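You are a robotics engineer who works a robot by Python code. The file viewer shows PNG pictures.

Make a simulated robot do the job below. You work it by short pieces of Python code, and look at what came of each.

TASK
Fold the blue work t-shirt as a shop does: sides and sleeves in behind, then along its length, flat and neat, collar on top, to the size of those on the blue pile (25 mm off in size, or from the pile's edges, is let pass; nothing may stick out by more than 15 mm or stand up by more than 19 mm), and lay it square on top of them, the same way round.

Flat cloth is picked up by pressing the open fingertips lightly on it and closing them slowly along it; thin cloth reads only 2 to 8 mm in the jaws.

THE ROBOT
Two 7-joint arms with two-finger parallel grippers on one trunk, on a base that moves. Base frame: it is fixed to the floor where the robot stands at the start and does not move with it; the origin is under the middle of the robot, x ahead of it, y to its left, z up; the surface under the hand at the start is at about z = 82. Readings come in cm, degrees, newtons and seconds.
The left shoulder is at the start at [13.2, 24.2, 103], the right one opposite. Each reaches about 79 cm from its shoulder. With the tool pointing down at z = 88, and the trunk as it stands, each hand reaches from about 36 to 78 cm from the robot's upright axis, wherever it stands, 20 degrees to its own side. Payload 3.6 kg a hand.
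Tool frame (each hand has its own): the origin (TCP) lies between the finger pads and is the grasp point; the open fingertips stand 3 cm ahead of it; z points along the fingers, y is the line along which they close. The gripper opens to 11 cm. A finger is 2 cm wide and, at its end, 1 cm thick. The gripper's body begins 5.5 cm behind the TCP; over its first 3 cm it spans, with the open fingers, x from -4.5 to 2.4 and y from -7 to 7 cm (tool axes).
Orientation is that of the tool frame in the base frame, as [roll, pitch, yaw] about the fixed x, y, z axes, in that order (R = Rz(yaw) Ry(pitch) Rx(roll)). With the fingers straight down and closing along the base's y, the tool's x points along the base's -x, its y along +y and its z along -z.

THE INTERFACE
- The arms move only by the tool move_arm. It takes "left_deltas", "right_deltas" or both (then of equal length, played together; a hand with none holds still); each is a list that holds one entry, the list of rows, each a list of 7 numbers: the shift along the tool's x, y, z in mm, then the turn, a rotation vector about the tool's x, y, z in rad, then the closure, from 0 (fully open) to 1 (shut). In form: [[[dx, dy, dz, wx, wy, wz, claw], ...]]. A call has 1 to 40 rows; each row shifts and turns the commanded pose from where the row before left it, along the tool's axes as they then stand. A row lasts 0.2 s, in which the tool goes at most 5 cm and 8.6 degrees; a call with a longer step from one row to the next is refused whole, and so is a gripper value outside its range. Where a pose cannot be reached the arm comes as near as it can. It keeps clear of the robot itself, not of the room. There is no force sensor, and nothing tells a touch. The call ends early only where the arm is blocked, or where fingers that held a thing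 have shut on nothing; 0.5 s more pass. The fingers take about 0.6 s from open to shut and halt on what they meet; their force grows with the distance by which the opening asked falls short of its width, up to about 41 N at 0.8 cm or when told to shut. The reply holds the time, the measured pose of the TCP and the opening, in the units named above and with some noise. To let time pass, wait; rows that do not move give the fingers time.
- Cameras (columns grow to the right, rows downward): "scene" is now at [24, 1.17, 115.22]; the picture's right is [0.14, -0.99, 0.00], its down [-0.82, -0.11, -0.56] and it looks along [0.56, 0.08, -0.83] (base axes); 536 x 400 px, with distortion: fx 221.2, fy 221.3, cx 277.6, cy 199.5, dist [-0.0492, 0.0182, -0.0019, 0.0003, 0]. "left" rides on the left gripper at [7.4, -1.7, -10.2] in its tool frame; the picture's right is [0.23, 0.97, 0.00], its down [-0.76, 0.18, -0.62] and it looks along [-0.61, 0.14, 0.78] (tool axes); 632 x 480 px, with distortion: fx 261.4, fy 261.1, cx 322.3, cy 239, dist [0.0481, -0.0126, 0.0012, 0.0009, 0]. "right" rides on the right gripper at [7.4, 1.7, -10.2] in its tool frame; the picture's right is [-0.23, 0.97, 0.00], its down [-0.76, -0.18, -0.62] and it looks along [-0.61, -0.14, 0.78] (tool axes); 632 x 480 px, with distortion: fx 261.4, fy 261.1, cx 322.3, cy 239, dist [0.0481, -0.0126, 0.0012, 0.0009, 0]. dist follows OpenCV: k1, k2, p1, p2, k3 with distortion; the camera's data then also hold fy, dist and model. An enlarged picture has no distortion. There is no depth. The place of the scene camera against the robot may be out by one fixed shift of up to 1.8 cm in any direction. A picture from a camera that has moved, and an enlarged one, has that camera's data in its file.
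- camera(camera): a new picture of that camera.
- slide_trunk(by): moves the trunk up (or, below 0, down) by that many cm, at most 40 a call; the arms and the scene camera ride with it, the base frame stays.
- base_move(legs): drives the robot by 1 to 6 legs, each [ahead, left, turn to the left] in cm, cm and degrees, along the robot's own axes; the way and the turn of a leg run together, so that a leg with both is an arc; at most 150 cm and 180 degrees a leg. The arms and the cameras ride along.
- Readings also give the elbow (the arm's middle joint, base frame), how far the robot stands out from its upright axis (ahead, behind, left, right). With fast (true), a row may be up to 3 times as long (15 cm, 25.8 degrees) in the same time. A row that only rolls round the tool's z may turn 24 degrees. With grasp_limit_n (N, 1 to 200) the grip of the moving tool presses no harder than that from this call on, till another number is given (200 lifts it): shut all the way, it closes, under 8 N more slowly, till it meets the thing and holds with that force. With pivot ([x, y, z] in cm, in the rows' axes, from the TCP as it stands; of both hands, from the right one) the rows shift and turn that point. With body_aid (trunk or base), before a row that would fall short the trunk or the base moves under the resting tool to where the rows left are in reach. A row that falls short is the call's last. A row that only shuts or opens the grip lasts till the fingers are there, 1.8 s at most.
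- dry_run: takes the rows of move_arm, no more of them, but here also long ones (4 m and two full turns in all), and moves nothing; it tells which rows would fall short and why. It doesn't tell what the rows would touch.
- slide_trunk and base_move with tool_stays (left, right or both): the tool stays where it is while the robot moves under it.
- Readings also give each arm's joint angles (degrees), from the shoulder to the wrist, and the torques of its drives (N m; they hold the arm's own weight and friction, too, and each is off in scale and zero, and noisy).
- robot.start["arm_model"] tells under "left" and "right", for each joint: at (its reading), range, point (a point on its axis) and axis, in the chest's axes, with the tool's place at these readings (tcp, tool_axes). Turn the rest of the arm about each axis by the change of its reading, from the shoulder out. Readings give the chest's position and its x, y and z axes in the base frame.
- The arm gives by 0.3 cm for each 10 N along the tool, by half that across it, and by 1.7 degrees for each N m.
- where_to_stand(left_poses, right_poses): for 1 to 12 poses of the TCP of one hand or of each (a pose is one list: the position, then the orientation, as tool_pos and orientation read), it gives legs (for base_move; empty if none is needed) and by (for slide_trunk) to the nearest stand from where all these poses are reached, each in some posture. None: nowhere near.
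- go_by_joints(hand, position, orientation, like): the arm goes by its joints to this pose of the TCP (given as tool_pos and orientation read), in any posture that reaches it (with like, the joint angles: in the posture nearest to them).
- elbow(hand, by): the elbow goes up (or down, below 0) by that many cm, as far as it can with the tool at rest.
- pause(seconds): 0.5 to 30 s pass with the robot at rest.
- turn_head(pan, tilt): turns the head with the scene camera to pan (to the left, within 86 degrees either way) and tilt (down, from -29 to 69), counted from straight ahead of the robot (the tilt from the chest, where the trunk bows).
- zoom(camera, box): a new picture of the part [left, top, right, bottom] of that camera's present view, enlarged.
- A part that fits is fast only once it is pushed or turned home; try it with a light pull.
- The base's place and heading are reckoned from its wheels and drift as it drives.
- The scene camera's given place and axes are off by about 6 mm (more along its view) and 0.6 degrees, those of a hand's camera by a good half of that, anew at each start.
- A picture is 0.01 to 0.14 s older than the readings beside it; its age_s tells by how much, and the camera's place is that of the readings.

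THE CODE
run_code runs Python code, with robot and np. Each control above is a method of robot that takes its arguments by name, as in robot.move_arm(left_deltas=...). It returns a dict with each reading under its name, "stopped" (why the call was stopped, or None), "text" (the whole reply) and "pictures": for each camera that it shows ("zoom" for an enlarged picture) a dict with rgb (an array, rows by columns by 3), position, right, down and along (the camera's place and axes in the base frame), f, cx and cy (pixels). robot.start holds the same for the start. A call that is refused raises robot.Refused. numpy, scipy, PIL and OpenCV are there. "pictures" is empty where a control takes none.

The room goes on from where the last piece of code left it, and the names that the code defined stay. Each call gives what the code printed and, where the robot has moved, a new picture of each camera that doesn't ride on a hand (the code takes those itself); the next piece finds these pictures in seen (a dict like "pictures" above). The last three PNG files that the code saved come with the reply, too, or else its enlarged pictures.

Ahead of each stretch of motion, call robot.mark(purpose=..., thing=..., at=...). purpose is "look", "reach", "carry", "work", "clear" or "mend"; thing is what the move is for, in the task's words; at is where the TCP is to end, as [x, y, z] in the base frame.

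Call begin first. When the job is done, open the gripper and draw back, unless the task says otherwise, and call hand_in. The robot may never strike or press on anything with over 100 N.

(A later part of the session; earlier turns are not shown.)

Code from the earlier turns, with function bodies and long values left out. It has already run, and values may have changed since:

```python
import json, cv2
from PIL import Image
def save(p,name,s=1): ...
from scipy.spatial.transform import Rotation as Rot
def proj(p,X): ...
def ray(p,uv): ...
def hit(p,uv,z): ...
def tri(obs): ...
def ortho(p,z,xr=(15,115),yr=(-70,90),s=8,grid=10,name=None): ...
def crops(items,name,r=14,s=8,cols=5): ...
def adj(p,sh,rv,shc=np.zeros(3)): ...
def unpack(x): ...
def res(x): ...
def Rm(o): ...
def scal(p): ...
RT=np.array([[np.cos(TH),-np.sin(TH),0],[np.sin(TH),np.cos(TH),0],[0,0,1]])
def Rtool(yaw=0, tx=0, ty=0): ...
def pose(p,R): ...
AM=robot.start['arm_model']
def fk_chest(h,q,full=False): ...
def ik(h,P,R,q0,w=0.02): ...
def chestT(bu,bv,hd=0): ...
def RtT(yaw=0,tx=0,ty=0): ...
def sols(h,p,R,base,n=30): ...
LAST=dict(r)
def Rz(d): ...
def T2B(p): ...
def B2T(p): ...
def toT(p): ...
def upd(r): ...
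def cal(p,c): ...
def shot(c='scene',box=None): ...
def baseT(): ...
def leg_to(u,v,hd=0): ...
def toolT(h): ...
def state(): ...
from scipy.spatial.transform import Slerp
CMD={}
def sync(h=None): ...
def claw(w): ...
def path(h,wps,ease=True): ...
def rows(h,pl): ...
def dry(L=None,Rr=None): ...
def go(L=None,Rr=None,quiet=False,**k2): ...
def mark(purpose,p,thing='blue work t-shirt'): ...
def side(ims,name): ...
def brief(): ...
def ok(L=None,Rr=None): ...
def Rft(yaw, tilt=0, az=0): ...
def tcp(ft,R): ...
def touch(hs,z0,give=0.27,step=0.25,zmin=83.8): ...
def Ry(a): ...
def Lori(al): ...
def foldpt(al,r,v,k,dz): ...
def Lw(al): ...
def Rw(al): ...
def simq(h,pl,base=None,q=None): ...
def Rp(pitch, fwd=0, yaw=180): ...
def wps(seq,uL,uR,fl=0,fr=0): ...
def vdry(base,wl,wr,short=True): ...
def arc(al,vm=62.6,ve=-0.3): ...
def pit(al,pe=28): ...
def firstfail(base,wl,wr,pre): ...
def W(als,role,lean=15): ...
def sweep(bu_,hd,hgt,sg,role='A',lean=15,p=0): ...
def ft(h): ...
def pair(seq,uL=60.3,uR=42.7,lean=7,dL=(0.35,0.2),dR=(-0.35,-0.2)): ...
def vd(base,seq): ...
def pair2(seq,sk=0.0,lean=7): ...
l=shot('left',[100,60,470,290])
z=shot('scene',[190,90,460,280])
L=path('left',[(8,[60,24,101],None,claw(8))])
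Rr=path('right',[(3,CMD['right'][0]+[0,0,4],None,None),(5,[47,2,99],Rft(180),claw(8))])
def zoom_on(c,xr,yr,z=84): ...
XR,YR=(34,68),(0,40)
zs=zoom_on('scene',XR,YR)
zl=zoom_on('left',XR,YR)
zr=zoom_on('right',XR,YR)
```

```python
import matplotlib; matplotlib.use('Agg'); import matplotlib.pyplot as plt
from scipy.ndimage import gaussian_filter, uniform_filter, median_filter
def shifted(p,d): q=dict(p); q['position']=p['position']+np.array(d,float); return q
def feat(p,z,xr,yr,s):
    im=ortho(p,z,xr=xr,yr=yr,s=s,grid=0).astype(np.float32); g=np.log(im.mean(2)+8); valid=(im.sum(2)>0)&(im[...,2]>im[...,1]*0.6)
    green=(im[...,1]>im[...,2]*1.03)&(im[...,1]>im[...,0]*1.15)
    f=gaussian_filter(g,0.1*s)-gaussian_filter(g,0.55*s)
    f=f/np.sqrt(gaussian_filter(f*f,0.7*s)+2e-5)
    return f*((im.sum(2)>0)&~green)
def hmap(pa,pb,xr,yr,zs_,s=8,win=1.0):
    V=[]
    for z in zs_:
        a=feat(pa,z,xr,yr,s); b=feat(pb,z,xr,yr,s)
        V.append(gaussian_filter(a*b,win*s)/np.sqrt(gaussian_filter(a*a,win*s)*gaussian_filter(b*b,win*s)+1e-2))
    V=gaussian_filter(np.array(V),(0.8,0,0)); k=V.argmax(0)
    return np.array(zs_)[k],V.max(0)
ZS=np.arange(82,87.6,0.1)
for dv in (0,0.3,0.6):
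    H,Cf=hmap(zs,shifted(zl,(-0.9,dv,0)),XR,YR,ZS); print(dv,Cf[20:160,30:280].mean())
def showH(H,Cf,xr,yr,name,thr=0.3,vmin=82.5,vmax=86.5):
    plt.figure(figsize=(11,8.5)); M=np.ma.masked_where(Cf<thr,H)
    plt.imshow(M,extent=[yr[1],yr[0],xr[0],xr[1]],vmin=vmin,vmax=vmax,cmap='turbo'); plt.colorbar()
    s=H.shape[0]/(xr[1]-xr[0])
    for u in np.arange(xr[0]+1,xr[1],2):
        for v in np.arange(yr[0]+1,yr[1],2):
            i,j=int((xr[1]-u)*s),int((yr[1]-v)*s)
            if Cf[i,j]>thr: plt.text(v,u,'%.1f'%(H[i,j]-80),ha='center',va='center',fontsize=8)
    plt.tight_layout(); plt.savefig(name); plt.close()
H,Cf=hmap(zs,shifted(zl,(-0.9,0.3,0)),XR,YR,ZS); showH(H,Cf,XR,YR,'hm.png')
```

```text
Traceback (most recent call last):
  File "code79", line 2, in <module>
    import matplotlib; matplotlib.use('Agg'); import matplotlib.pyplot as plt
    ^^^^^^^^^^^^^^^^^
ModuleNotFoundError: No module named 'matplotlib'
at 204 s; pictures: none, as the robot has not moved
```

```python
from scipy.ndimage import gaussian_filter
def shifted(p,d): q=dict(p); q['position']=p['position']+np.array(d,float); return q
def feat(p,z,xr,yr,s):
    im=ortho(p,z,xr=xr,yr=yr,s=s,grid=0).astype(np.float32); g=np.log(im.mean(2)+8)
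    green=(im[...,1]>im[...,2]*1.03)&(im[...,1]>im[...,0]*1.15)
    okm=cv2.erode(((im.sum(2)>0)&~green).astype(np.uint8),np.ones((7,7)))
    f=gaussian_filter(g,0.1*s)-gaussian_filter(g,0.55*s)
    f=f/np.sqrt(gaussian_filter(f*f,0.7*s)+2e-5)
    return f*okm
def hmap(pa,pb,xr,yr,zs_,s=8,win=1.0):
    V=[]
    for z in zs_:
        a=feat(pa,z,xr,yr,s); b=feat(pb,z,xr,yr,s)
        V.append(gaussian_filter(a*b,win*s)/np.sqrt(gaussian_filter(a*a,win*s)*gaussian_filter(b*b,win*s)+1e-2))
    V=gaussian_filter(np.array(V),(0.8,0,0)); k=V.argmax(0)
    return np.array(zs_)[k],V.max(0)
def showH(H,Cf,xr,yr,name,thr=0.3,vmin=82.5,vmax=86.5,S=24):
    s=H.shape[0]/(xr[1]-xr[0])
    im=cv2.applyColorMap((np.clip((H-vmin)/(vmax-vmin),0,1)*255).astype(np.uint8),cv2.COLORMAP_TURBO)[...,::-1].copy(); im[Cf<thr]=255
    im=cv2.resize(im,None,fx=S/s,fy=S/s,interpolation=cv2.INTER_NEAREST)
    for u in np.arange(xr[0]+1,xr[1],2):
        cv2.putText(im,str(int(u)),(0,int((xr[1]-u)*S)+4),0,.4,(255,0,255),1)
        for v in np.arange(yr[0]+1,yr[1]-1,2):
            i,j=int((xr[1]-u)*s),int((yr[1]-v)*s)
            if Cf[i,j]>thr: cv2.putText(im,'%.1f'%(H[i,j]-82),(int((yr[1]-v)*S)-11,int((xr[1]-u)*S)+4),0,.42,(0,0,0),1)
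    for v in np.arange(yr[0]+1,yr[1]-1,2): cv2.putText(im,str(int(v)),(int((yr[1]-v)*S)-8,10),0,.4,(255,0,255),1)
    Image.fromarray(im).save(name)
ZS=np.arange(82,87.6,0.1); best=None
for dv in (0,0.25,0.5,0.75):
    H,Cf=hmap(zs,shifted(zl,(-0.9,dv,0)),XR,YR,ZS); m=Cf[20:160,30:280].mean(); print(dv,m)
    if best is None or m>best[0]: best=(m,H,Cf)
showH(best[1],best[2],XR,YR,'hm.png')
```

```text
0 0.33017457
0.25 0.38816404
0.5 0.43148944
0.75 0.3856266
at 204 s; pictures: hm.png
```

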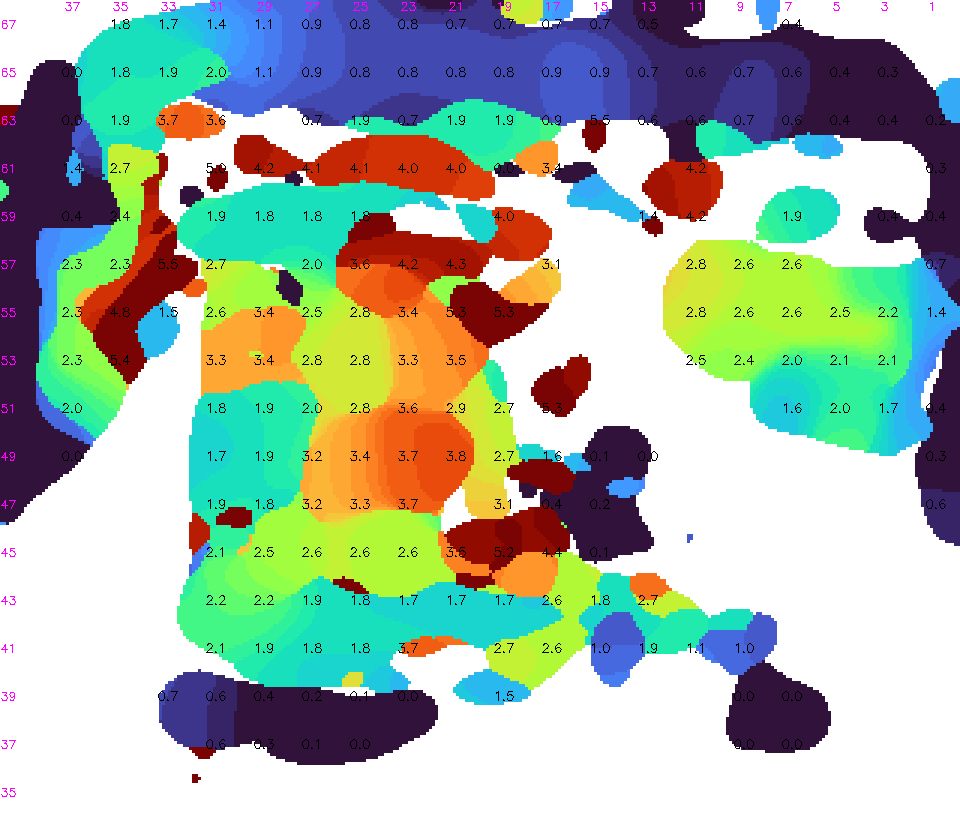

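```python
mark('reach',[49.5,29,86],'folded blue work t-shirt')
upd(robot.turn_head(pan=0,tilt=46))
r=upd(robot.base_move(legs=[leg_to(-23.5,19.5,0)])); state(); sync()
s=shot(); zs=zoom_on('scene',(26,70),(-20,45)); save(zs,'s.png',2)
ortho(zs,83.5,xr=(26,70),yr=(-20,45),s=18,grid=2,name='o0.png')
```

```text
left [ 32.59  31.55 101.01] z [ 0. -0. -1.] x [0.91 0.42 0.  ] w 7.98 q [135.8, 26.8, -98.4, 86.9, -105.4, 117.5, 44.6] tq [21.18, -0.66, 6.11, -1.46]
right [29.93  6.18 98.99] z [ 0.  0. -1.] x [0.91 0.42 0.  ] w 8.0 q [129.9, 31.3, -91.4, 96.4, -111.7, 120.4, 0.4] tq [14.42, -0.18, 6.32, -1.43]
base [-23.33  18.75   0.  ] chest [-12.16  19.19 103.58] [0.9155, -0.2513, -0.3141] trunk [-14.9, 61.4] stopped None t 207.3
at 207 s; pictures: scene, s.png, o0.png
```

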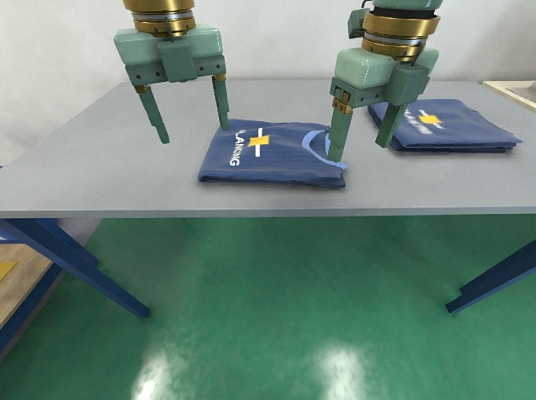

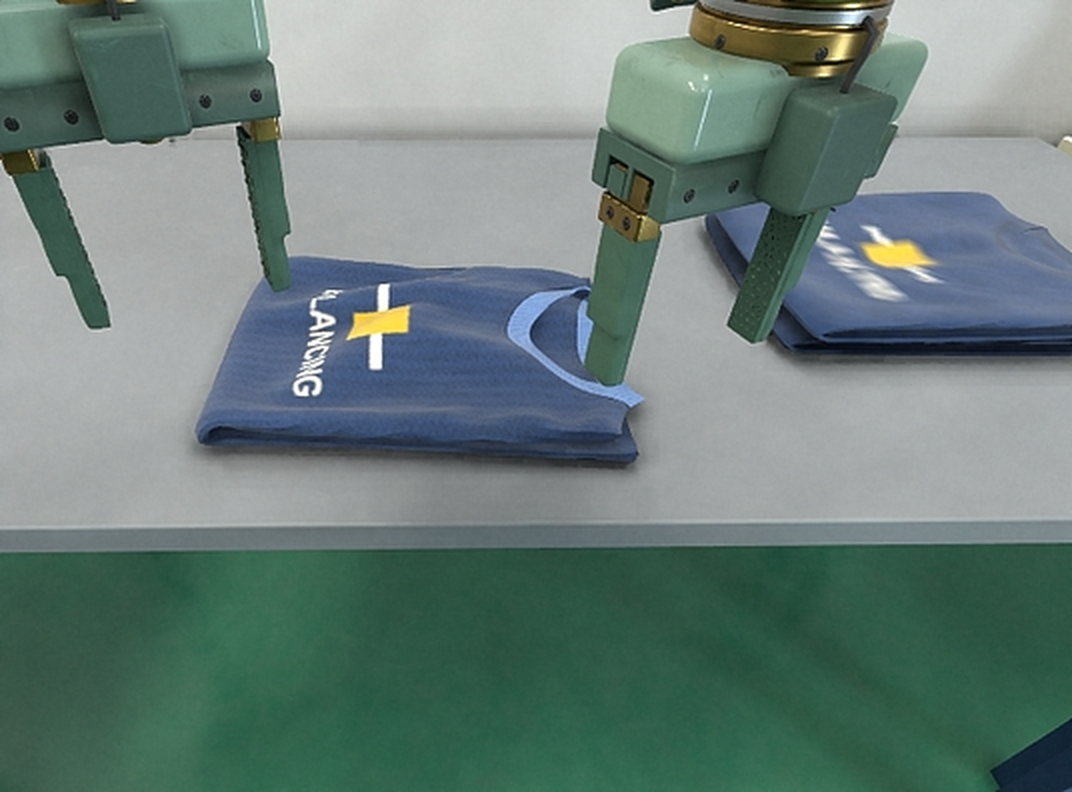

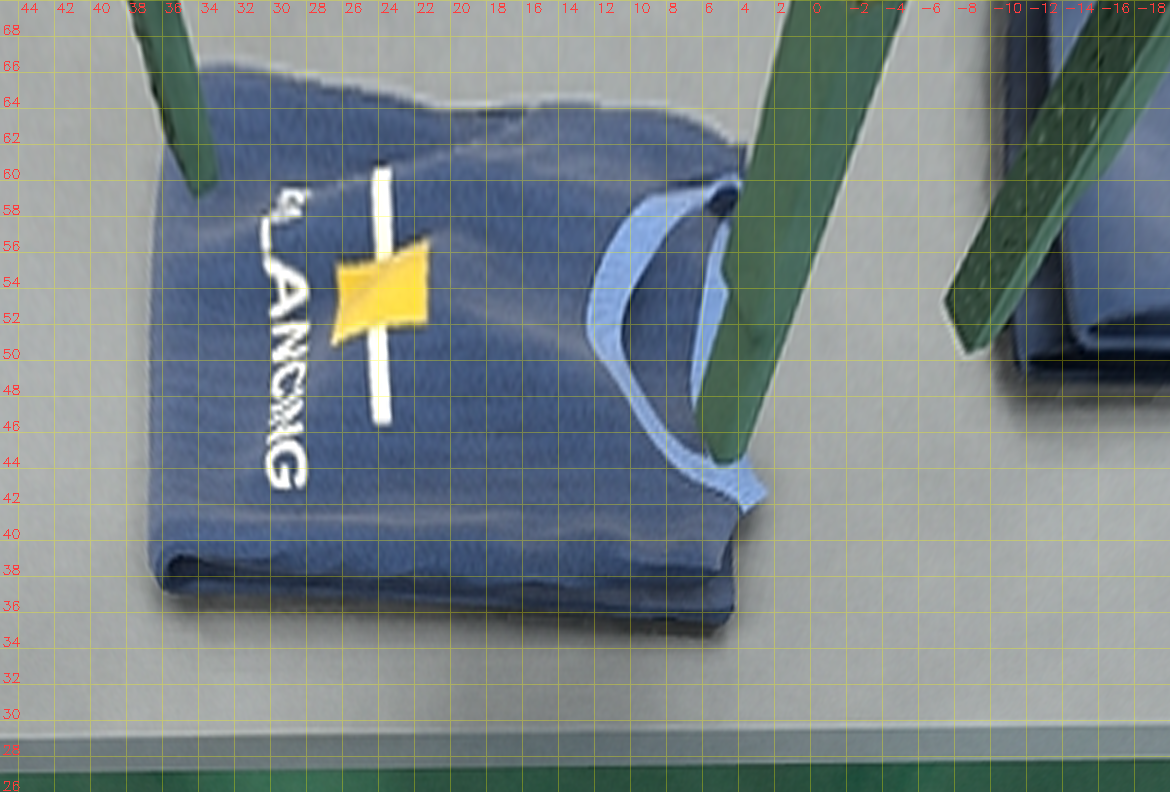

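```python
RS=Rft(180,30,0)
L=path('left',[(8,tcp([45,30.5,91],RS),RS,claw(7)),(4,tcp([49.3,30,86.3],RS),RS,claw(7))])
Rr=path('right',[(8,tcp([45,11,91],RS),RS,claw(5)),(4,tcp([49.3,12.8,86.0],RS),RS,claw(5))])
dry(L,Rr); assert ok(L,Rr); go(L,Rr,quiet=True)
a=tcp([49.3,30,84],RS); b=tcp([49.3,12.8,84],RS)
touch({'left':(a[0],a[1]),'right':(b[0],b[1])},{'left':86.1,'right':85.6},give=0.2,step=0.25,zmin=84.6)
zs=zoom_on('scene',(26,70),(-5,45)); save(zs,'s.png',2)
```

```text
left_deltas 12 max step 17.3 4.8
right_deltas 12 max step 22.0 4.8
every row is in reach
l z=86.26 cmd=86.10 w=6.99 tq=[22.36, 0.99, 5.73, -0.41, -0.12, 0.07] | r z=85.66 cmd=85.60 w=5.02 tq=[16.82, 1.29, 6.12, -0.05, -0.39, -0.19]
l z=86.09 cmd=85.85 w=6.99 tq=[20.35, 0.18, 5.06, -0.43, 0.04, 0.21] | r z=85.44 cmd=85.35 w=5.02 tq=[16.22, 0.71, 5.51, 0.66, -0.3, -0.09]
l z=86.10 cmd=85.85 w=6.99 tq=[20.34, 0.23, 4.88, -0.44, 0.0, 0.22] | r z=85.28 cmd=85.10 w=5.0 tq=[14.59, 1.12, 4.81, 0.43, -0.11, 0.04]
l z=86.12 cmd=85.85 w=6.99 tq=[20.46, -0.22, 4.94, -0.51, 0.01, 0.21] | r z=85.21 cmd=84.85 w=5.0 tq=[13.1, 0.7, 4.39, 0.78, 0.09, 0.17]
at 213 s; pictures: scene, s.png
```

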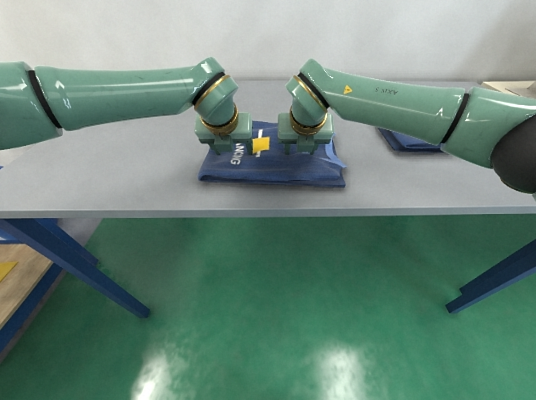

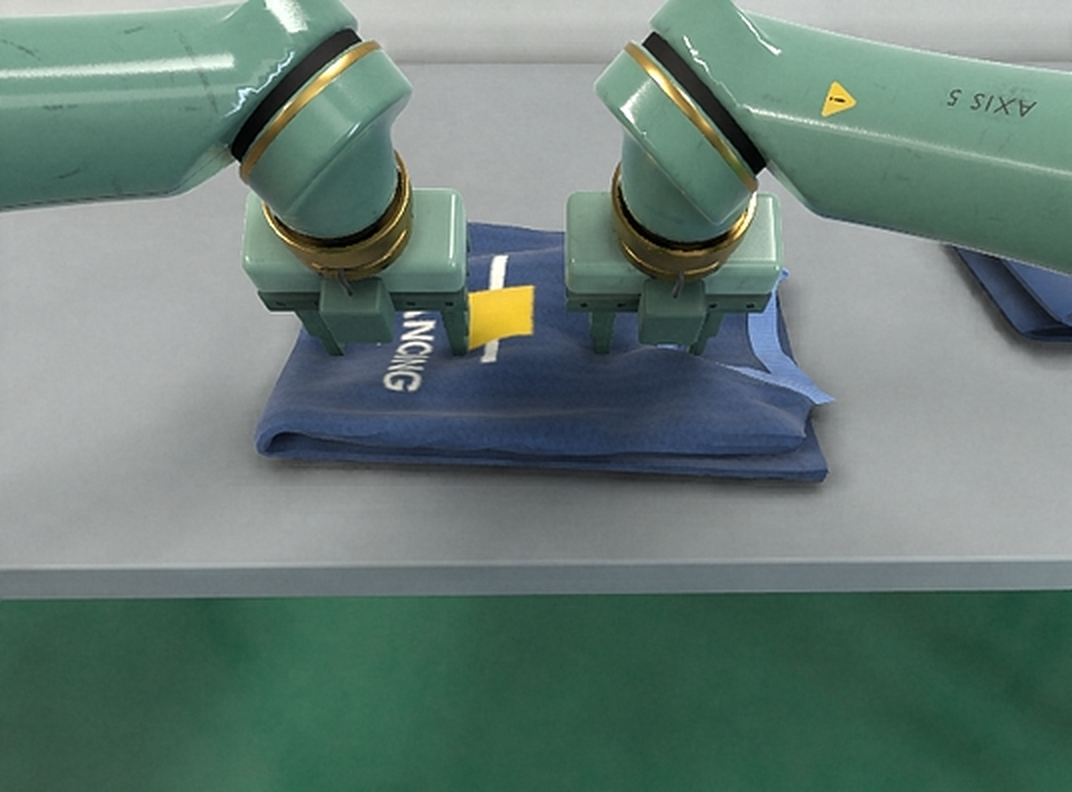

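```python
brief()
ps=shot('scene'); pl=shot('left'); pr=shot('right')
save(ps,'s.png',2); save(pl,'l.png',1); save(pr,'r.png',1)
```

```text
l z=86.12 cmd=85.85 w=6.99 tq=[20.46, -0.22, 4.94, -0.51, 0.01, 0.21] | r z=85.21 cmd=84.85 w=5.0 tq=[13.1, 0.7, 4.39, 0.78, 0.09, 0.17]
at 216 s; pictures: s.png, l.png, r.png
```

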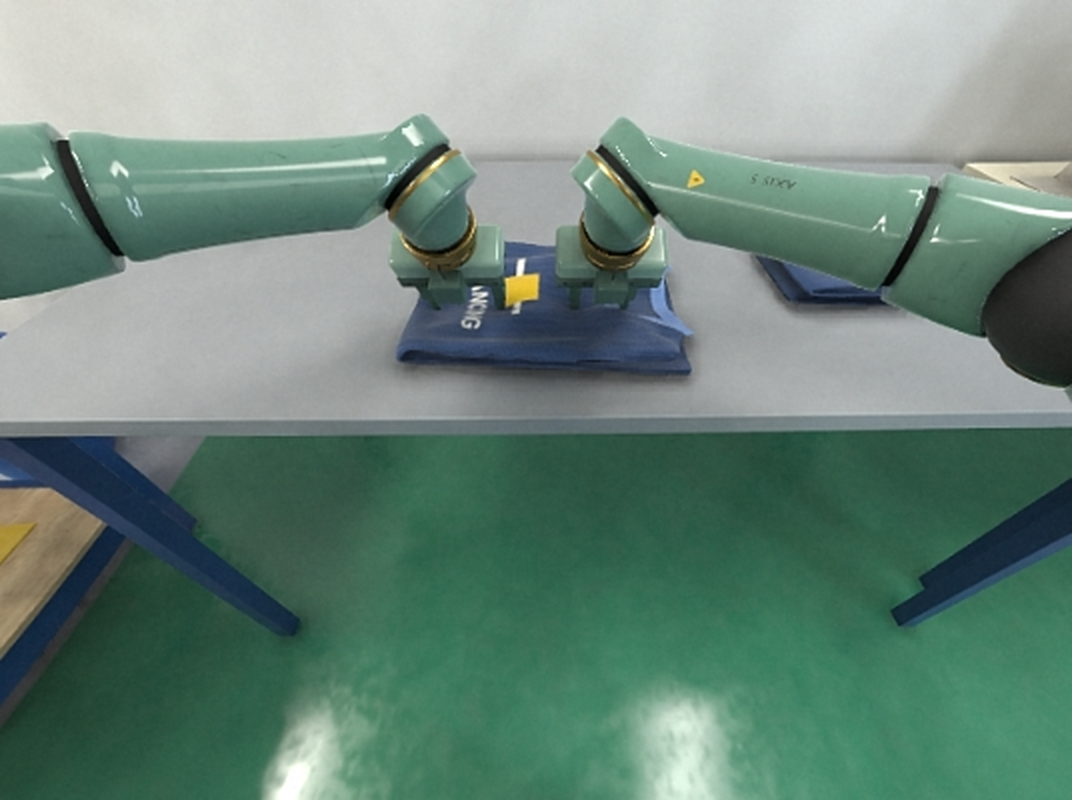

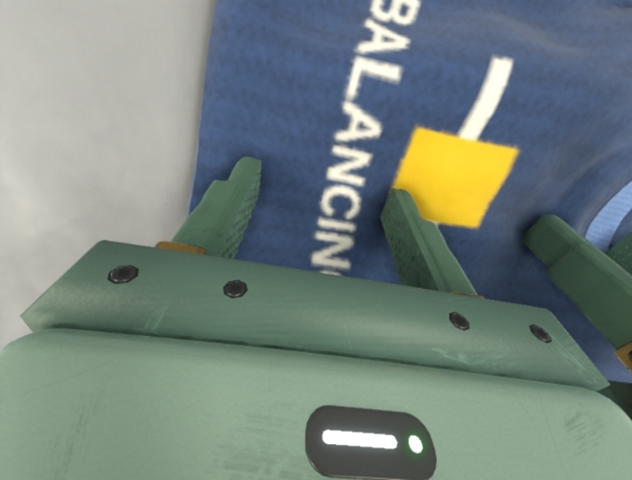

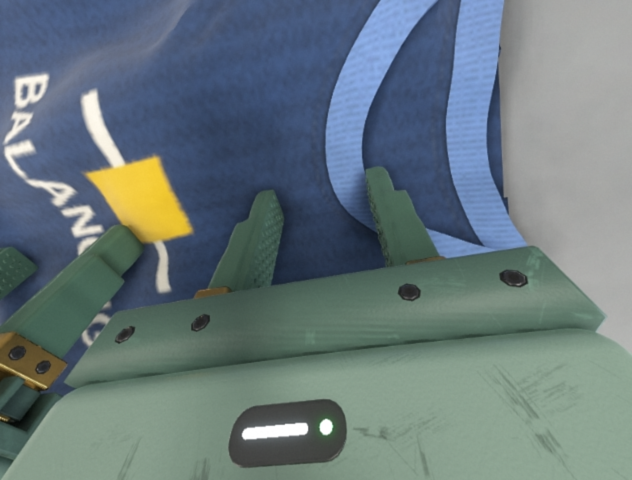

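```python
z0=zoom_on('scene',(25,70),(-3,43),83)
o0=ortho(z0,83,(22,70),(-3,43),14,5)
print(ft('left'),ft('right'))
pl0=CMD['left'][0].copy(); pr0=CMD['right'][0].copy()
# check the full slide first
L=path('left',[(14,pl0+[-12.8,0,0],None,None)]); Rr=path('right',[(14,pr0+[-12.0,0,0],None,None)])
print(ok(L,Rr))
mark('work',pl0+[-12.8,0,0])
L=path('left',[(6,pl0+[-4.3,0,0],None,None)]); Rr=path('right',[(6,pr0+[-4.0,0,0],None,None)])
if ok(L,Rr): go(L,Rr,quiet=True); brief()
z1=zoom_on('scene',(25,70),(-3,43),83)
o1=ortho(z1,83,(22,70),(-3,43),14,5)
side([o0,o1],'o.png'); save(z1,'z.png')
```

```text
[49.3  30.   83.25] [49.3  12.8  82.25]
True
l z=86.10 cmd=85.85 w=6.99 tq=[19.28, 0.63, 4.81, 0.12, 0.29, 0.55] | r z=85.22 cmd=84.85 w=5.02 tq=[12.61, 0.84, 3.44, -0.05, 0.51, 0.65]
at 221 s; pictures: scene, o.png, z.png
```

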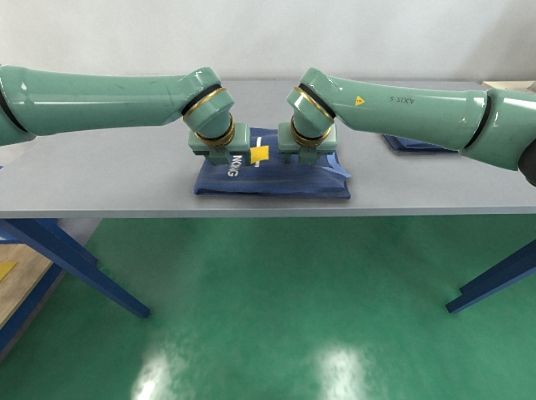

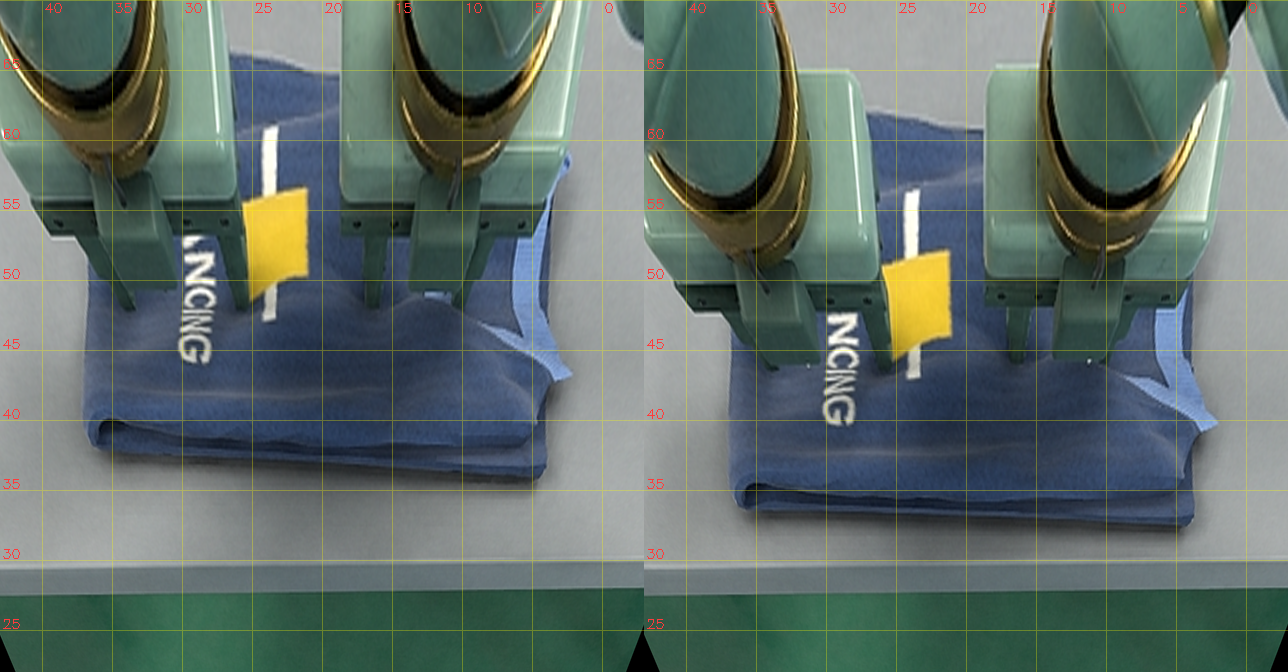

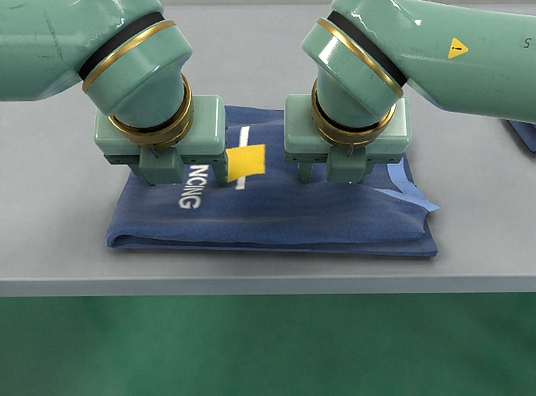

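```python
L=path('left',[(10,pl0+[-12.7,0,0],None,None)]); Rr=path('right',[(10,pr0+[-11.6,0,0],None,None)])
if ok(L,Rr): go(L,Rr,quiet=True); brief()
z1=zoom_on('scene',(18,62),(-3,43),83)
o1=ortho(z1,83,(16,64),(-3,43),16,5,name='o.png')
save(z1,'z.png',2)
pl=shot('left'); pr=shot('right'); side([pl['rgb'],pr['rgb']],'h.png')
```

```text
l z=86.09 cmd=85.85 w=6.99 tq=[16.48, -0.23, 4.38, 0.34, 0.48, 0.6] | r z=85.22 cmd=84.85 w=5.02 tq=[10.41, 0.71, 2.63, 0.83, 1.03, 0.77]
at 223 s; pictures: scene, o.png, z.png, h.png
```

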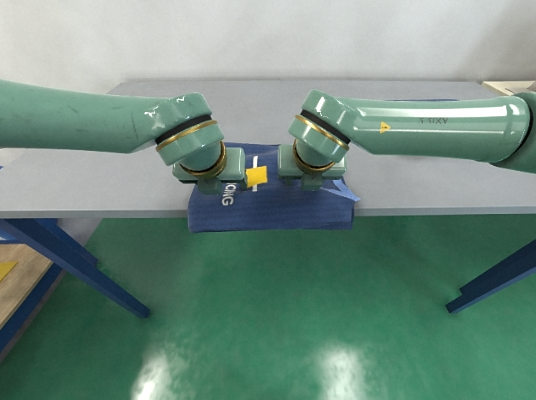

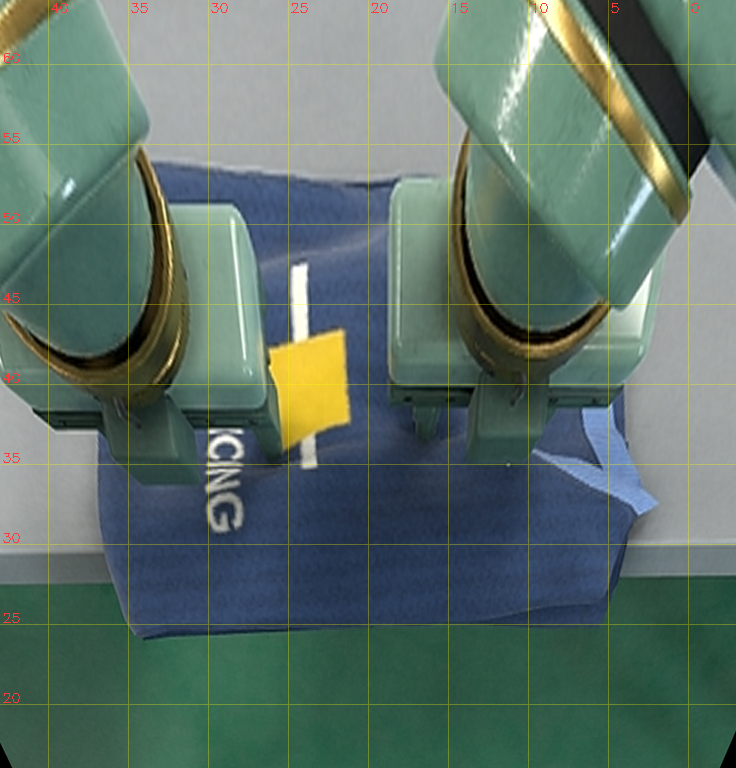

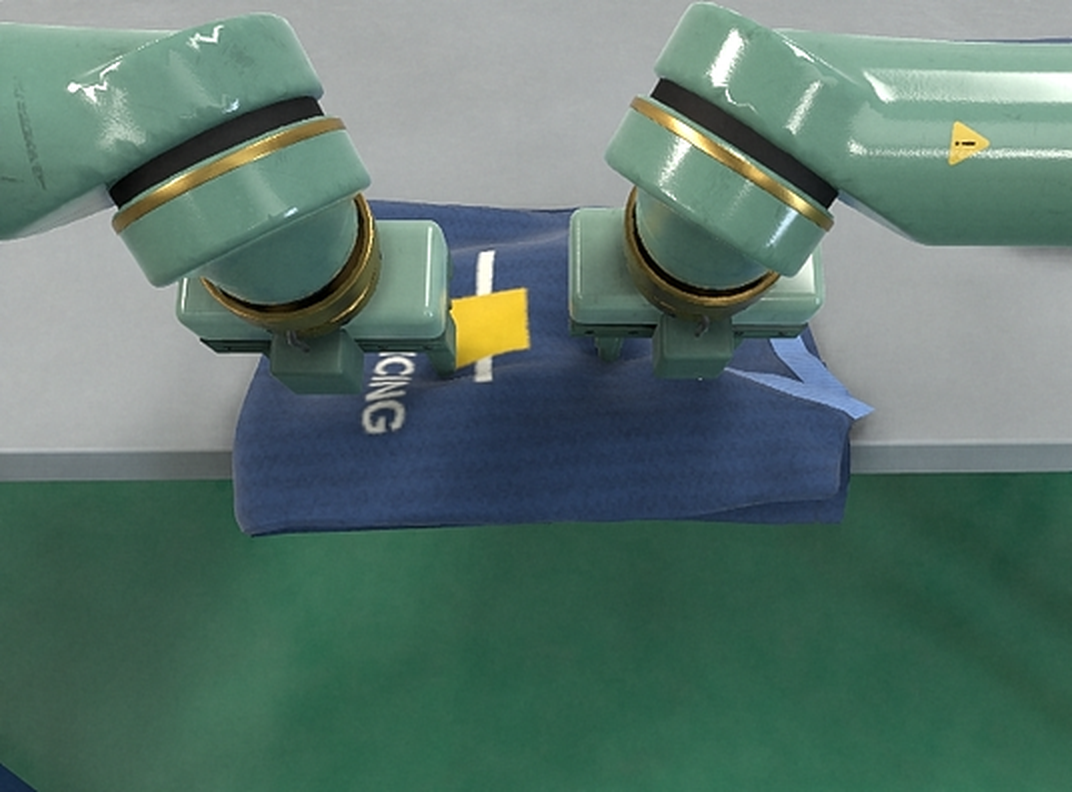

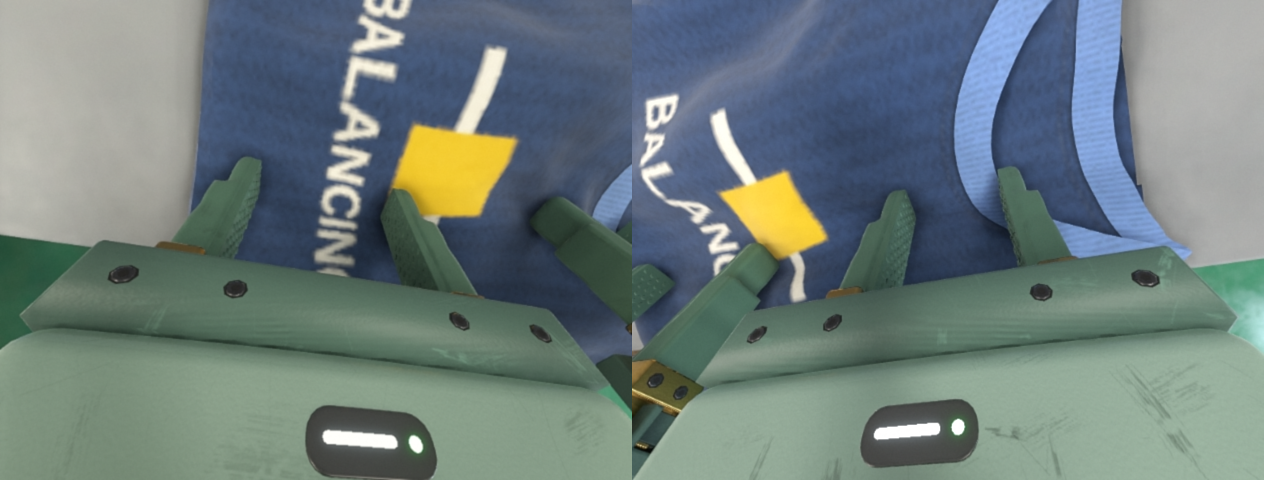

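```python
print(baseT(), ps['position'])
def Rh(h,tilt): return Rft(270 if h=='left' else 90,tilt,0)
for h in ('left','right'): print(h, np.round(Rh(h,90),2), np.round(CMD[h][1],2))
def pre(h,tilt=95,fu=21.5,fz=81.0,w=9.0):
    v={'left':30.0,'right':9.0}[h]
    p,R,c=CMD[h]; f=ft(h)
    R2=Rh(h,tilt); sl=Slerp([0,1],Rot.from_matrix([R,R2]))
    Ra=sl(0.08).as_matrix(); Rb=sl(0.65).as_matrix()
    return path(h,[(3,tcp(f+[-0.3,0,4.5],Ra),Ra,None),(9,tcp([24,v,90.5],Rb),Rb,claw(w)),(7,tcp([fu,v,fz],R2),R2,None)])
for tilt in (90,100,110,120):
    L=pre('left',tilt); Rr=pre('right',tilt); print(tilt); dry(L,Rr)
```

```text
(np.float64(-23.31025173772515), np.float64(18.774468405893195), np.float64(1.7763568394002505e-15)) [  1.24  18.99 115.39]
left [[ 0.  0.  1.]
 [ 1. -0.  0.]
 [ 0.  1. -0.]] [[ 0.87 -0.    0.5 ]
 [-0.   -1.   -0.  ]
 [ 0.5  -0.   -0.87]]
right [[-0. -0.  1.]
 [-1.  0.  0.]
 [-0. -1. -0.]] [[ 0.87 -0.    0.5 ]
 [-0.   -1.   -0.  ]
 [ 0.5  -0.   -0.87]]
90
left_deltas 19 max step 22.2 6.6
right_deltas 19 max step 23.1 6.6
left hand would fall short: row 8, 9, 10, 11, 12, 13, 14, 15, 16, 17, 18, 19 (row 8: joint 5 at its end (1 is at the shoulder); short by 0.6 cm and 2.0 degrees; another posture of the arm reaches the last pose; with body_aid the robot looks for a place from which the rows are in reach)
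right hand would fall short: row 8, 9, 10, 11, 12, 13, 14, 15, 16, 17, 18, 19 (row 8: joint 5 at its end (1 is at the shoulder); short by 0.4 cm and 1.0 degrees; another posture of the arm reaches the last pose; with body_aid the robot looks for a place from which the rows are in reach)
100
left_deltas 19 max step 22.5 6.9
right_deltas 19 max step 23.2 6.9
left hand would fall short: row 8, 9, 10, 11, 12, 13, 14, 15, 16, 17, 18, 19 (row 8: joint 5 at its end (1 is at the shoulder); short by 2.0 cm and 7.0 degrees; another posture of the arm reaches the last pose; with body_aid the robot looks for a place from which the rows are in reach)
right hand would fall short: row 8, 9, 10, 11, 12, 13, 14, 15, 16, 17, 18, 19 (row 8: joint 5 at its end (1 is at the shoulder); short by 2.0 cm and 6.0 degrees; another posture of the arm reaches the last pose; with body_aid the robot looks for a place from which the rows are in reach)
110
left_deltas 19 max step 22.7 7.2
right_deltas 19 max step 23.2 7.2
left hand would fall short: row 7, 8, 9, 10, 11, 12, 13, 14, 15, 16, 17, 18, 19 (row 7: joint 5 at its end (1 is at the shoulder); short by 1.4 cm and 5.0 degrees; another posture of the arm reaches the last pose; with body_aid the robot looks for a place from which the rows are in reach)
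right hand would fall short: row 7, 8, 9, 10, 11, 12, 13, 14, 15, 16, 17, 18, 19 (row 7: joint 5 at its end (1 is at the shoulder); short by 1.5 cm and 5.0 degrees; another posture of the arm reaches the last pose; with body_aid the robot looks for a place from which the rows are in reach)
120
left_deltas 19 max step 22.9 7.6
right_deltas 19 max step 23.4 7.6
left hand would fall short: row 6, 7, 8, 9, 10, 11, 12, 13, 14, 15, 16, 17, 18, 19 (row 6: joint 5 at its end (1 is at the shoulder); short by 0.3 cm and 1.0 degrees; another posture of the arm reaches the last pose; with body_aid the robot looks for a place from which the rows are in reach)
right hand would fall short: row 7, 8, 9, 10, 11, 12, 13, 14, 15, 16, 17, 18, 19 (row 7: joint 5 at its end (1 is at the shoulder); short by 2.2 cm and 8.0 degrees; another posture of the arm reaches the last pose; with body_aid the robot looks for a place from which the rows are in reach)
at 223 s; pictures: scene
```

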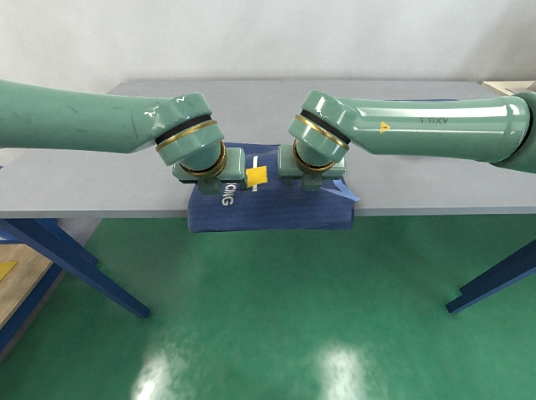

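```python
print(LAST['trunk travel left (down, up)'])
rng=np.random.default_rng(0)
def sols(h,P,R,base=None,n=60):
    if base is None: A=RT.T@np.array(LAST['chest axes']).T; b=B2T(LAST['chest position'])
    else: A,b=chestT(*base)
    rg=np.array(AM[h]['range']); out=[]
    for i in range(n):
        q0=rg[:,0]+rng.random(7)*(rg[:,1]-rg[:,0])
        q,e=ik(h,A.T@(P-b),A.T@R,q0)
        if e<0.1:
            pts=fk_chest(h,q,True)[2]; out.append((q,A@pts[3]+b))
    out.sort(key=lambda k:(np.sign(k[0][5]),k[1][2]))
    return out
np.set_printoptions(linewidth=200,suppress=True,precision=1)
for tilt in (90,115):
    R=Rh('left',tilt); print('tilt',tilt)
    for q,el in sols('left',tcp([29.5,30,81],R),R): print(q,el)
```

```text
[-14.9, 61.4]
tilt 90
[ 14.   17.9 -44.4 128.6 -44.9 -63.3 -11.1] [-10.5  51.1  72.6]
[ 21.6  24.2 -52.5 128.6 -40.3 -74.1  -1.9] [-6.9 54.1 73.8]
[ -4.4  -9.8 -23.6 128.7 -44.5 -27.1 -52.4] [-19.6  37.   73.8]
[ 26.5  27.3 -57.8 128.6 -37.  -80.5   3.5] [-4.6 55.5 74.7]
[ -8.3 -19.6 -18.5 128.7 -27.4 -18.2 -79.9] [-20.9  32.1  75.8]
[  45.6   34.1  -77.8  128.6  -23.6 -101.2   22.4] [ 2.8 58.5 78.9]
[  51.    34.8  -83.4  128.6  -19.4 -106.6   27.7] [ 4.7 58.8 80.3]
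[  87.1   27.8 -121.2  128.6   23.4 -145.8   76.7] [16.  55.7 91.3]
[  88.    27.4 -122.1  128.6   25.1 -147.1   78.6] [16.2 55.5 91.6]
[  91.4   25.3 -125.7  128.6   32.3 -152.2   86.4] [17.1 54.6 92.9]
[  91.7   25.1 -126.1  128.6   33.1 -152.7   87.2] [17.2 54.5 93.1]
[  95.7   22.2 -130.3  128.6   43.6 -160.    98.5] [18.3 53.1 94.7]
[ -4.6 -10.2 -23.3 128.7 122.6  26.6 113. ] [-19.7  36.7  73.9]
[ 28.2  28.2 -59.5 128.6  96.7  82.4 137.9] [-3.9 55.9 75. ]
[ -9.2 -22.  -17.3 128.6 152.   16.6  81.7] [-21.1  30.9  76.3]
[ 55.4  35.1 -88.  128.6  92.3 110.9 140.3] [ 6.2 58.9 81.4]
[ 59.6  35.1 -92.4 128.6  91.7 115.  140.4] [ 7.6 58.9 82.5]
[  75.8   32.5 -109.3  128.7   89.2  131.9  140.6] [12.6 57.8 87.3]
[  97.1   21.1 -131.8  128.6   81.3  163.   136.4] [18.6 52.5 95.3]
tilt 115
[   6.     7.8  -32.8  109.5 -114.   -44.    37.6] [-14.5  46.   72.1]
[  -2.5  -10.9  -16.7  109.5 -163.   -29.7   69.6] [-18.5  36.7  73.5]
[  -2.5  -10.9  -16.7  109.5 -163.   -29.7   69.6] [-18.5  36.7  73.5]
[ 29.9  28.  -64.9 109.5 -72.1 -81.3  35.4] [-3.3 55.7 75.1]
[ 33.1  29.2 -68.8 109.5 -68.4 -85.4  36.6] [-2.  56.2 75.7]
[ 40.   31.1 -77.1 109.5 -60.7 -94.   40. ] [ 0.7 57.  77.1]
[ 44.1  31.7 -82.  109.5 -56.1 -99.   42.3] [ 2.3 57.3 77.9]
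[ 44.2  31.7 -82.2 109.5 -56.  -99.1  42.3] [ 2.3 57.3 77.9]
[  59.9   31.3 -101.   109.5  -36.7 -119.3   54.5] [ 8.  57.1 81.6]
[  63.4   30.6 -105.3  109.5  -31.6 -124.4   58.2] [ 9.2 56.8 82.5]
[   8.8   11.7  -37.   109.5   48.2   49.2 -171. ] [-13.1  48.   72.1]
[   8.8   11.7  -37.   109.5   48.2   49.2 -171. ] [-13.1  48.   72.1]
[   8.8   11.7  -37.   109.5   48.2   49.2 -171. ] [-13.1  48.   72.1]
[   8.8   11.7  -37.   109.5   48.2   49.2 -171. ] [-13.1  48.   72.1]
[  -3.3  -13.7  -14.6  109.5   -6.5   29.4 -118.3] [-18.8  35.3  73.9]
[ -5.1 -22.   -8.4 109.5 -31.1  31.5 -98.5] [-19.1  31.3  75.5]
[ -5.1 -22.   -8.4 109.5 -31.1  31.5 -98.5] [-19.1  31.3  75.5]
[ -5.1 -22.   -8.4 109.5 -31.1  31.5 -98.5] [-19.1  31.3  75.5]
[ -5.1 -22.   -8.4 109.5 -31.1  31.5 -98.5] [-19.1  31.3  75.5]
[ -5.1 -22.   -8.4 109.5 -31.2  31.5 -98.4] [-19.1  31.3  75.5]
[ -5.1 -22.   -8.3 109.5 -31.5  31.5 -98.2] [-19.1  31.3  75.5]
[  81.4   22.5 -127.6  109.5   46.5  163.   129.1] [15.4 53.2 88. ]
[  81.4   22.5 -127.7  109.5   46.5  163.   129.1] [15.4 53.2 88. ]
at 223 s; pictures: none, as the robot has not moved
```

```python
def chestnow(): return RT.T@np.array(LAST['chest axes']).T, B2T(LAST['chest position'])
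A,b=chestnow()
def fkT(h,q):
    p,r,pts,axs=fk_chest(h,q,True); return A@p+b, A@r, A@pts[3]+b, A@pts[5]+b
like={'left':[40,32,-72,128,-28,-95,17],'right':[40,32,-72,128,-28,-95,17]}
QQ={}
for h,v in (('left',30),('right',9)):
    p,R,c=CMD[h]
    q0=np.array(LAST[h+'_joint angles'])
    P1=p+[-1,0,5]
    q1,e=ik(h,A.T@(P1-b),A.T@R,q0)
    R2=Rh(h,100); P2=tcp([21,v,82],R2)
    q2,e2=ik(h,A.T@(P2-b),A.T@R2,like[h])
    print(h,q1,e,q2,e2); QQ[h]=(q1,q2)
    for a in np.linspace(0,1,11):
        P,Rm,el,wr=fkT(h,q1+a*(q2-q1)); print('  %.1f'%a,'ft',P+3*Rm[:,2],'z',np.round(Rm[:,2],2).tolist(),'wr',wr,'el',el)
```

```text
left [ 125.8   32.2 -102.2  113.9 -135.3   92.5   57.3] 0.002120201034261068 [  31.6   34.7  -81.9  132.   -49.6 -101.9   23.7] 0.0005608520738896098
  0.0 ft [35.6 30.  88.3] z [0.5, -0.0, -0.87] wr [ 24.6  30.  107.3] el [ 16.5  57.6 110.8]
  0.1 ft [31.6 23.1 83. ] z [0.35, -0.3, -0.89] wr [ 24.   29.8 102.5] el [ 17.3  57.7 106.4]
  0.2 ft [26.2 16.7 80.6] z [0.16, -0.59, -0.79] wr [22.7 29.6 98. ] el [ 17.5  57.8 102. ]
  0.3 ft [21.1 11.5 81.2] z [0.01, -0.82, -0.58] wr [20.9 29.5 93.9] el [16.9 57.9 97.5]
  0.4 ft [17.6  8.3 84. ] z [-0.05, -0.96, -0.28] wr [18.6 29.4 90.2] el [15.6 58.  93.3]
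  0.5 ft [16.4  7.4 87.6] z [0.02, -1.0, 0.03] wr [15.9 29.4 86.9] el [13.7 58.1 89.3]
  0.6 ft [17.5  8.8 90.5] z [0.21, -0.93, 0.29] wr [12.9 29.4 84.1] el [11.1 58.2 85.7]
  0.7 ft [19.9 12.4 91.3] z [0.46, -0.78, 0.43] wr [ 9.7 29.5 81.9] el [ 8.  58.4 82.5]
  0.8 ft [22.  17.5 89.7] z [0.71, -0.55, 0.44] wr [ 6.3 29.6 80.1] el [ 4.5 58.5 79.9]
  0.9 ft [22.6 23.6 86.3] z [0.9, -0.28, 0.33] wr [ 2.8 29.8 78.9] el [ 0.6 58.6 77.9]
  1.0 ft [21. 30. 82.] z [0.98, -0.0, 0.17] wr [-0.7 30.  78.2] el [-3.6 58.7 76.5]
right [ 115.9   24.6  -92.9  107.2 -144.8  102.    52.4] 0.0019223894809648656 [  31.9   33.4  -82.2  131.4  -49.5 -102.1   23.2] 0.0005612469409874395
  0.0 ft [36.7 12.8 87.3] z [0.5, 0.0, -0.87] wr [ 25.7  12.8 106.3] el [ 18.9 -15.3 106.8]
  0.1 ft [32.8 19.1 82.1] z [0.36, 0.3, -0.88] wr [ 24.9  12.5 101.6] el [ 19.  -15.8 102.6]
  0.2 ft [27.4 25.  79.7] z [0.18, 0.58, -0.79] wr [23.5 12.2 97.2] el [ 18.5 -16.2  98.3]
  0.3 ft [22.  29.8 80.3] z [0.02, 0.81, -0.58] wr [21.5 11.9 93.1] el [ 17.3 -16.7  94.3]
  0.4 ft [18.2 32.7 83.2] z [-0.04, 0.96, -0.29] wr [19.1 11.6 89.5] el [ 15.6 -17.1  90.4]
  0.5 ft [16.7 33.2 87. ] z [0.02, 1.0, 0.03] wr [16.3 11.2 86.3] el [ 13.4 -17.6  86.9]
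  0.6 ft [17.6 31.4 90.1] z [0.2, 0.93, 0.3] wr [13.2 10.8 83.6] el [ 10.6 -18.   83.8]
  0.7 ft [19.9 27.4 91.1] z [0.45, 0.77, 0.44] wr [ 9.9 10.4 81.5] el [  7.5 -18.5  81.1]
  0.8 ft [22.  22.  89.7] z [0.71, 0.55, 0.45] wr [ 6.4 10.  79.8] el [  4.1 -18.9  78.9]
  0.9 ft [22.7 15.6 86.2] z [0.9, 0.28, 0.34] wr [ 2.9  9.5 78.8] el [  0.4 -19.3  77.3]
  1.0 ft [21.  9. 82.] z [0.98, 0.0, 0.17] wr [-0.7  9.  78.2] el [ -3.5 -19.7  76.2]
at 223 s; pictures: none, as the robot has not moved
```

```python
def Rdir(h,az,el,roll):
    # tool z toward azimuth az (inward positive), elevation el; roll 0: camera(x) up, 90: camera outward
    s=1 if h=='left' else -1
    z=np.array([np.cos(np.radians(el))*np.cos(np.radians(az)),-s*np.cos(np.radians(el))*np.sin(np.radians(az)),np.sin(np.radians(el))])
    up=np.array([0,0,1.])-z[2]*z; up/=np.linalg.norm(up)
    out=s*np.cross(up,z)
    x=np.cos(np.radians(roll))*up+np.sin(np.radians(roll))*out
    return np.column_stack([x,np.cross(z,x),z])
print(np.abs(Rdir('left',0,-60,0)-CMD['left'][1]).max(), np.abs(Rdir('right',0,0,90)-Rh('right',90)).max(), np.abs(Rdir('left',0,0,90)-Rh('left',90)).max())
import re
def short(t): return re.sub(r'; (the last pose|with body_aid|no clear|another)[^)]*','',re.sub(r'row (\d+)(, \d+)+',r'row \1..',t))
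def flip(h,mid,az,el,az2,el2,tilt=100,w=9.0):
    s=1 if h=='left' else -1
    v={'left':30.0,'right':9.0}[h]
    p,R,c=CMD[h]; f=ft(h)
    Ra=Rdir(h,4,-57,3); Rb=Rdir(h,az,el,35); Rc_=Rdir(h,az2,el2,65); R2=Rh(h,tilt)
    return path(h,[(3,tcp(f+[0,0.3*s,4.5],Ra),Ra,None),(12,tcp([mid[0],19.5+s*mid[1],mid[2]],Rb),Rb,None),(8,tcp([27,19.5+s*(mid[1]+1),91],Rc_),Rc_,claw(w)),(8,tcp([21,v,82],R2),R2,None)])
for mid in ([40,10,95],[40,16,97]):
  for az,el in ((35,-10),(50,-10),(60,-10),(50,5),(60,-25),(70,0)):
    L=flip('left',mid,az,el,30,12); Rr=flip('right',mid,az,el,30,12)
    t=robot.dry_run(left_deltas=[rows('left',L)],right_deltas=[rows('right',Rr)])['text']
    print(mid,az,el,short(t).replace('\n',' | '))
```

```text
1.6653345369377348e-16 3.0453519269983877e-16 2.220446049250313e-16
[40, 10, 95] 35 -10 left hand would fall short: row 28.. (row 28: the arm would meet the robot's body; short by 1.4 cm and 4.0 degrees) | right hand would fall short: row 14.. (row 14: joint 5 at its end (1 is at the shoulder); short by 0.2 cm and 3.0 degrees)
[40, 10, 95] 50 -10 left hand would fall short: row 28.. (row 28: the arm would meet the robot's body; short by 1.3 cm and 4.0 degrees) | right hand would fall short: row 28.. (row 28: the arm would meet the robot's body; short by 1.4 cm and 4.0 degrees)
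[40, 10, 95] 60 -10 right hand would fall short: row 28.. (row 28: the arm would meet the robot's body; short by 1.3 cm and 4.0 degrees)
[40, 10, 95] 50 5 left hand would fall short: row 28.. (row 28: the arm would meet the robot's body; short by 1.4 cm and 4.0 degrees) | right hand would fall short: row 27.. (row 27: the arm would meet the robot's body; short by 0.6 cm and 2.0 degrees)
[40, 10, 95] 60 -25 left hand would fall short: row 28.. (row 28: the arm would meet the robot's body; short by 1.4 cm and 4.0 degrees) | right hand would fall short: row 28.. (row 28: the arm would meet the robot's body; short by 1.3 cm and 4.0 degrees)
[40, 10, 95] 70 0 every row is in reach
[40, 16, 97] 35 -10 left hand would fall short: row 29.. (row 29: the arm would meet the robot's body; short by 1.0 cm and 2.0 degrees) | right hand would fall short: row 29.. (row 29: the arm would meet the robot's body; short by 1.0 cm and 2.0 degrees)
[40, 16, 97] 50 -10 left hand would fall short: row 29.. (row 29: the arm would meet the robot's body; short by 1.0 cm and 2.0 degrees) | right hand would fall short: row 29.. (row 29: the arm would meet the robot's body; short by 1.0 cm and 2.0 degrees)
[40, 16, 97] 60 -10 every row is in reach
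[40, 16, 97] 50 5 left hand would fall short: row 29.. (row 29: the arm would meet the robot's body; short by 1.0 cm and 2.0 degrees) | right hand would fall short: row 29.. (row 29: the arm would meet the robot's body; short by 1.4 cm and 3.0 degrees)
[40, 16, 97] 60 -25 left hand would fall short: row 29.. (row 29: the arm would meet the robot's body; short by 0.8 cm and 2.0 degrees) | right hand would fall short: row 29.. (row 29: the arm would meet the robot's body; short by 1.0 cm and 2.0 degrees)
[40, 16, 97] 70 0 every row is in reach
at 223 s; pictures: scene
```

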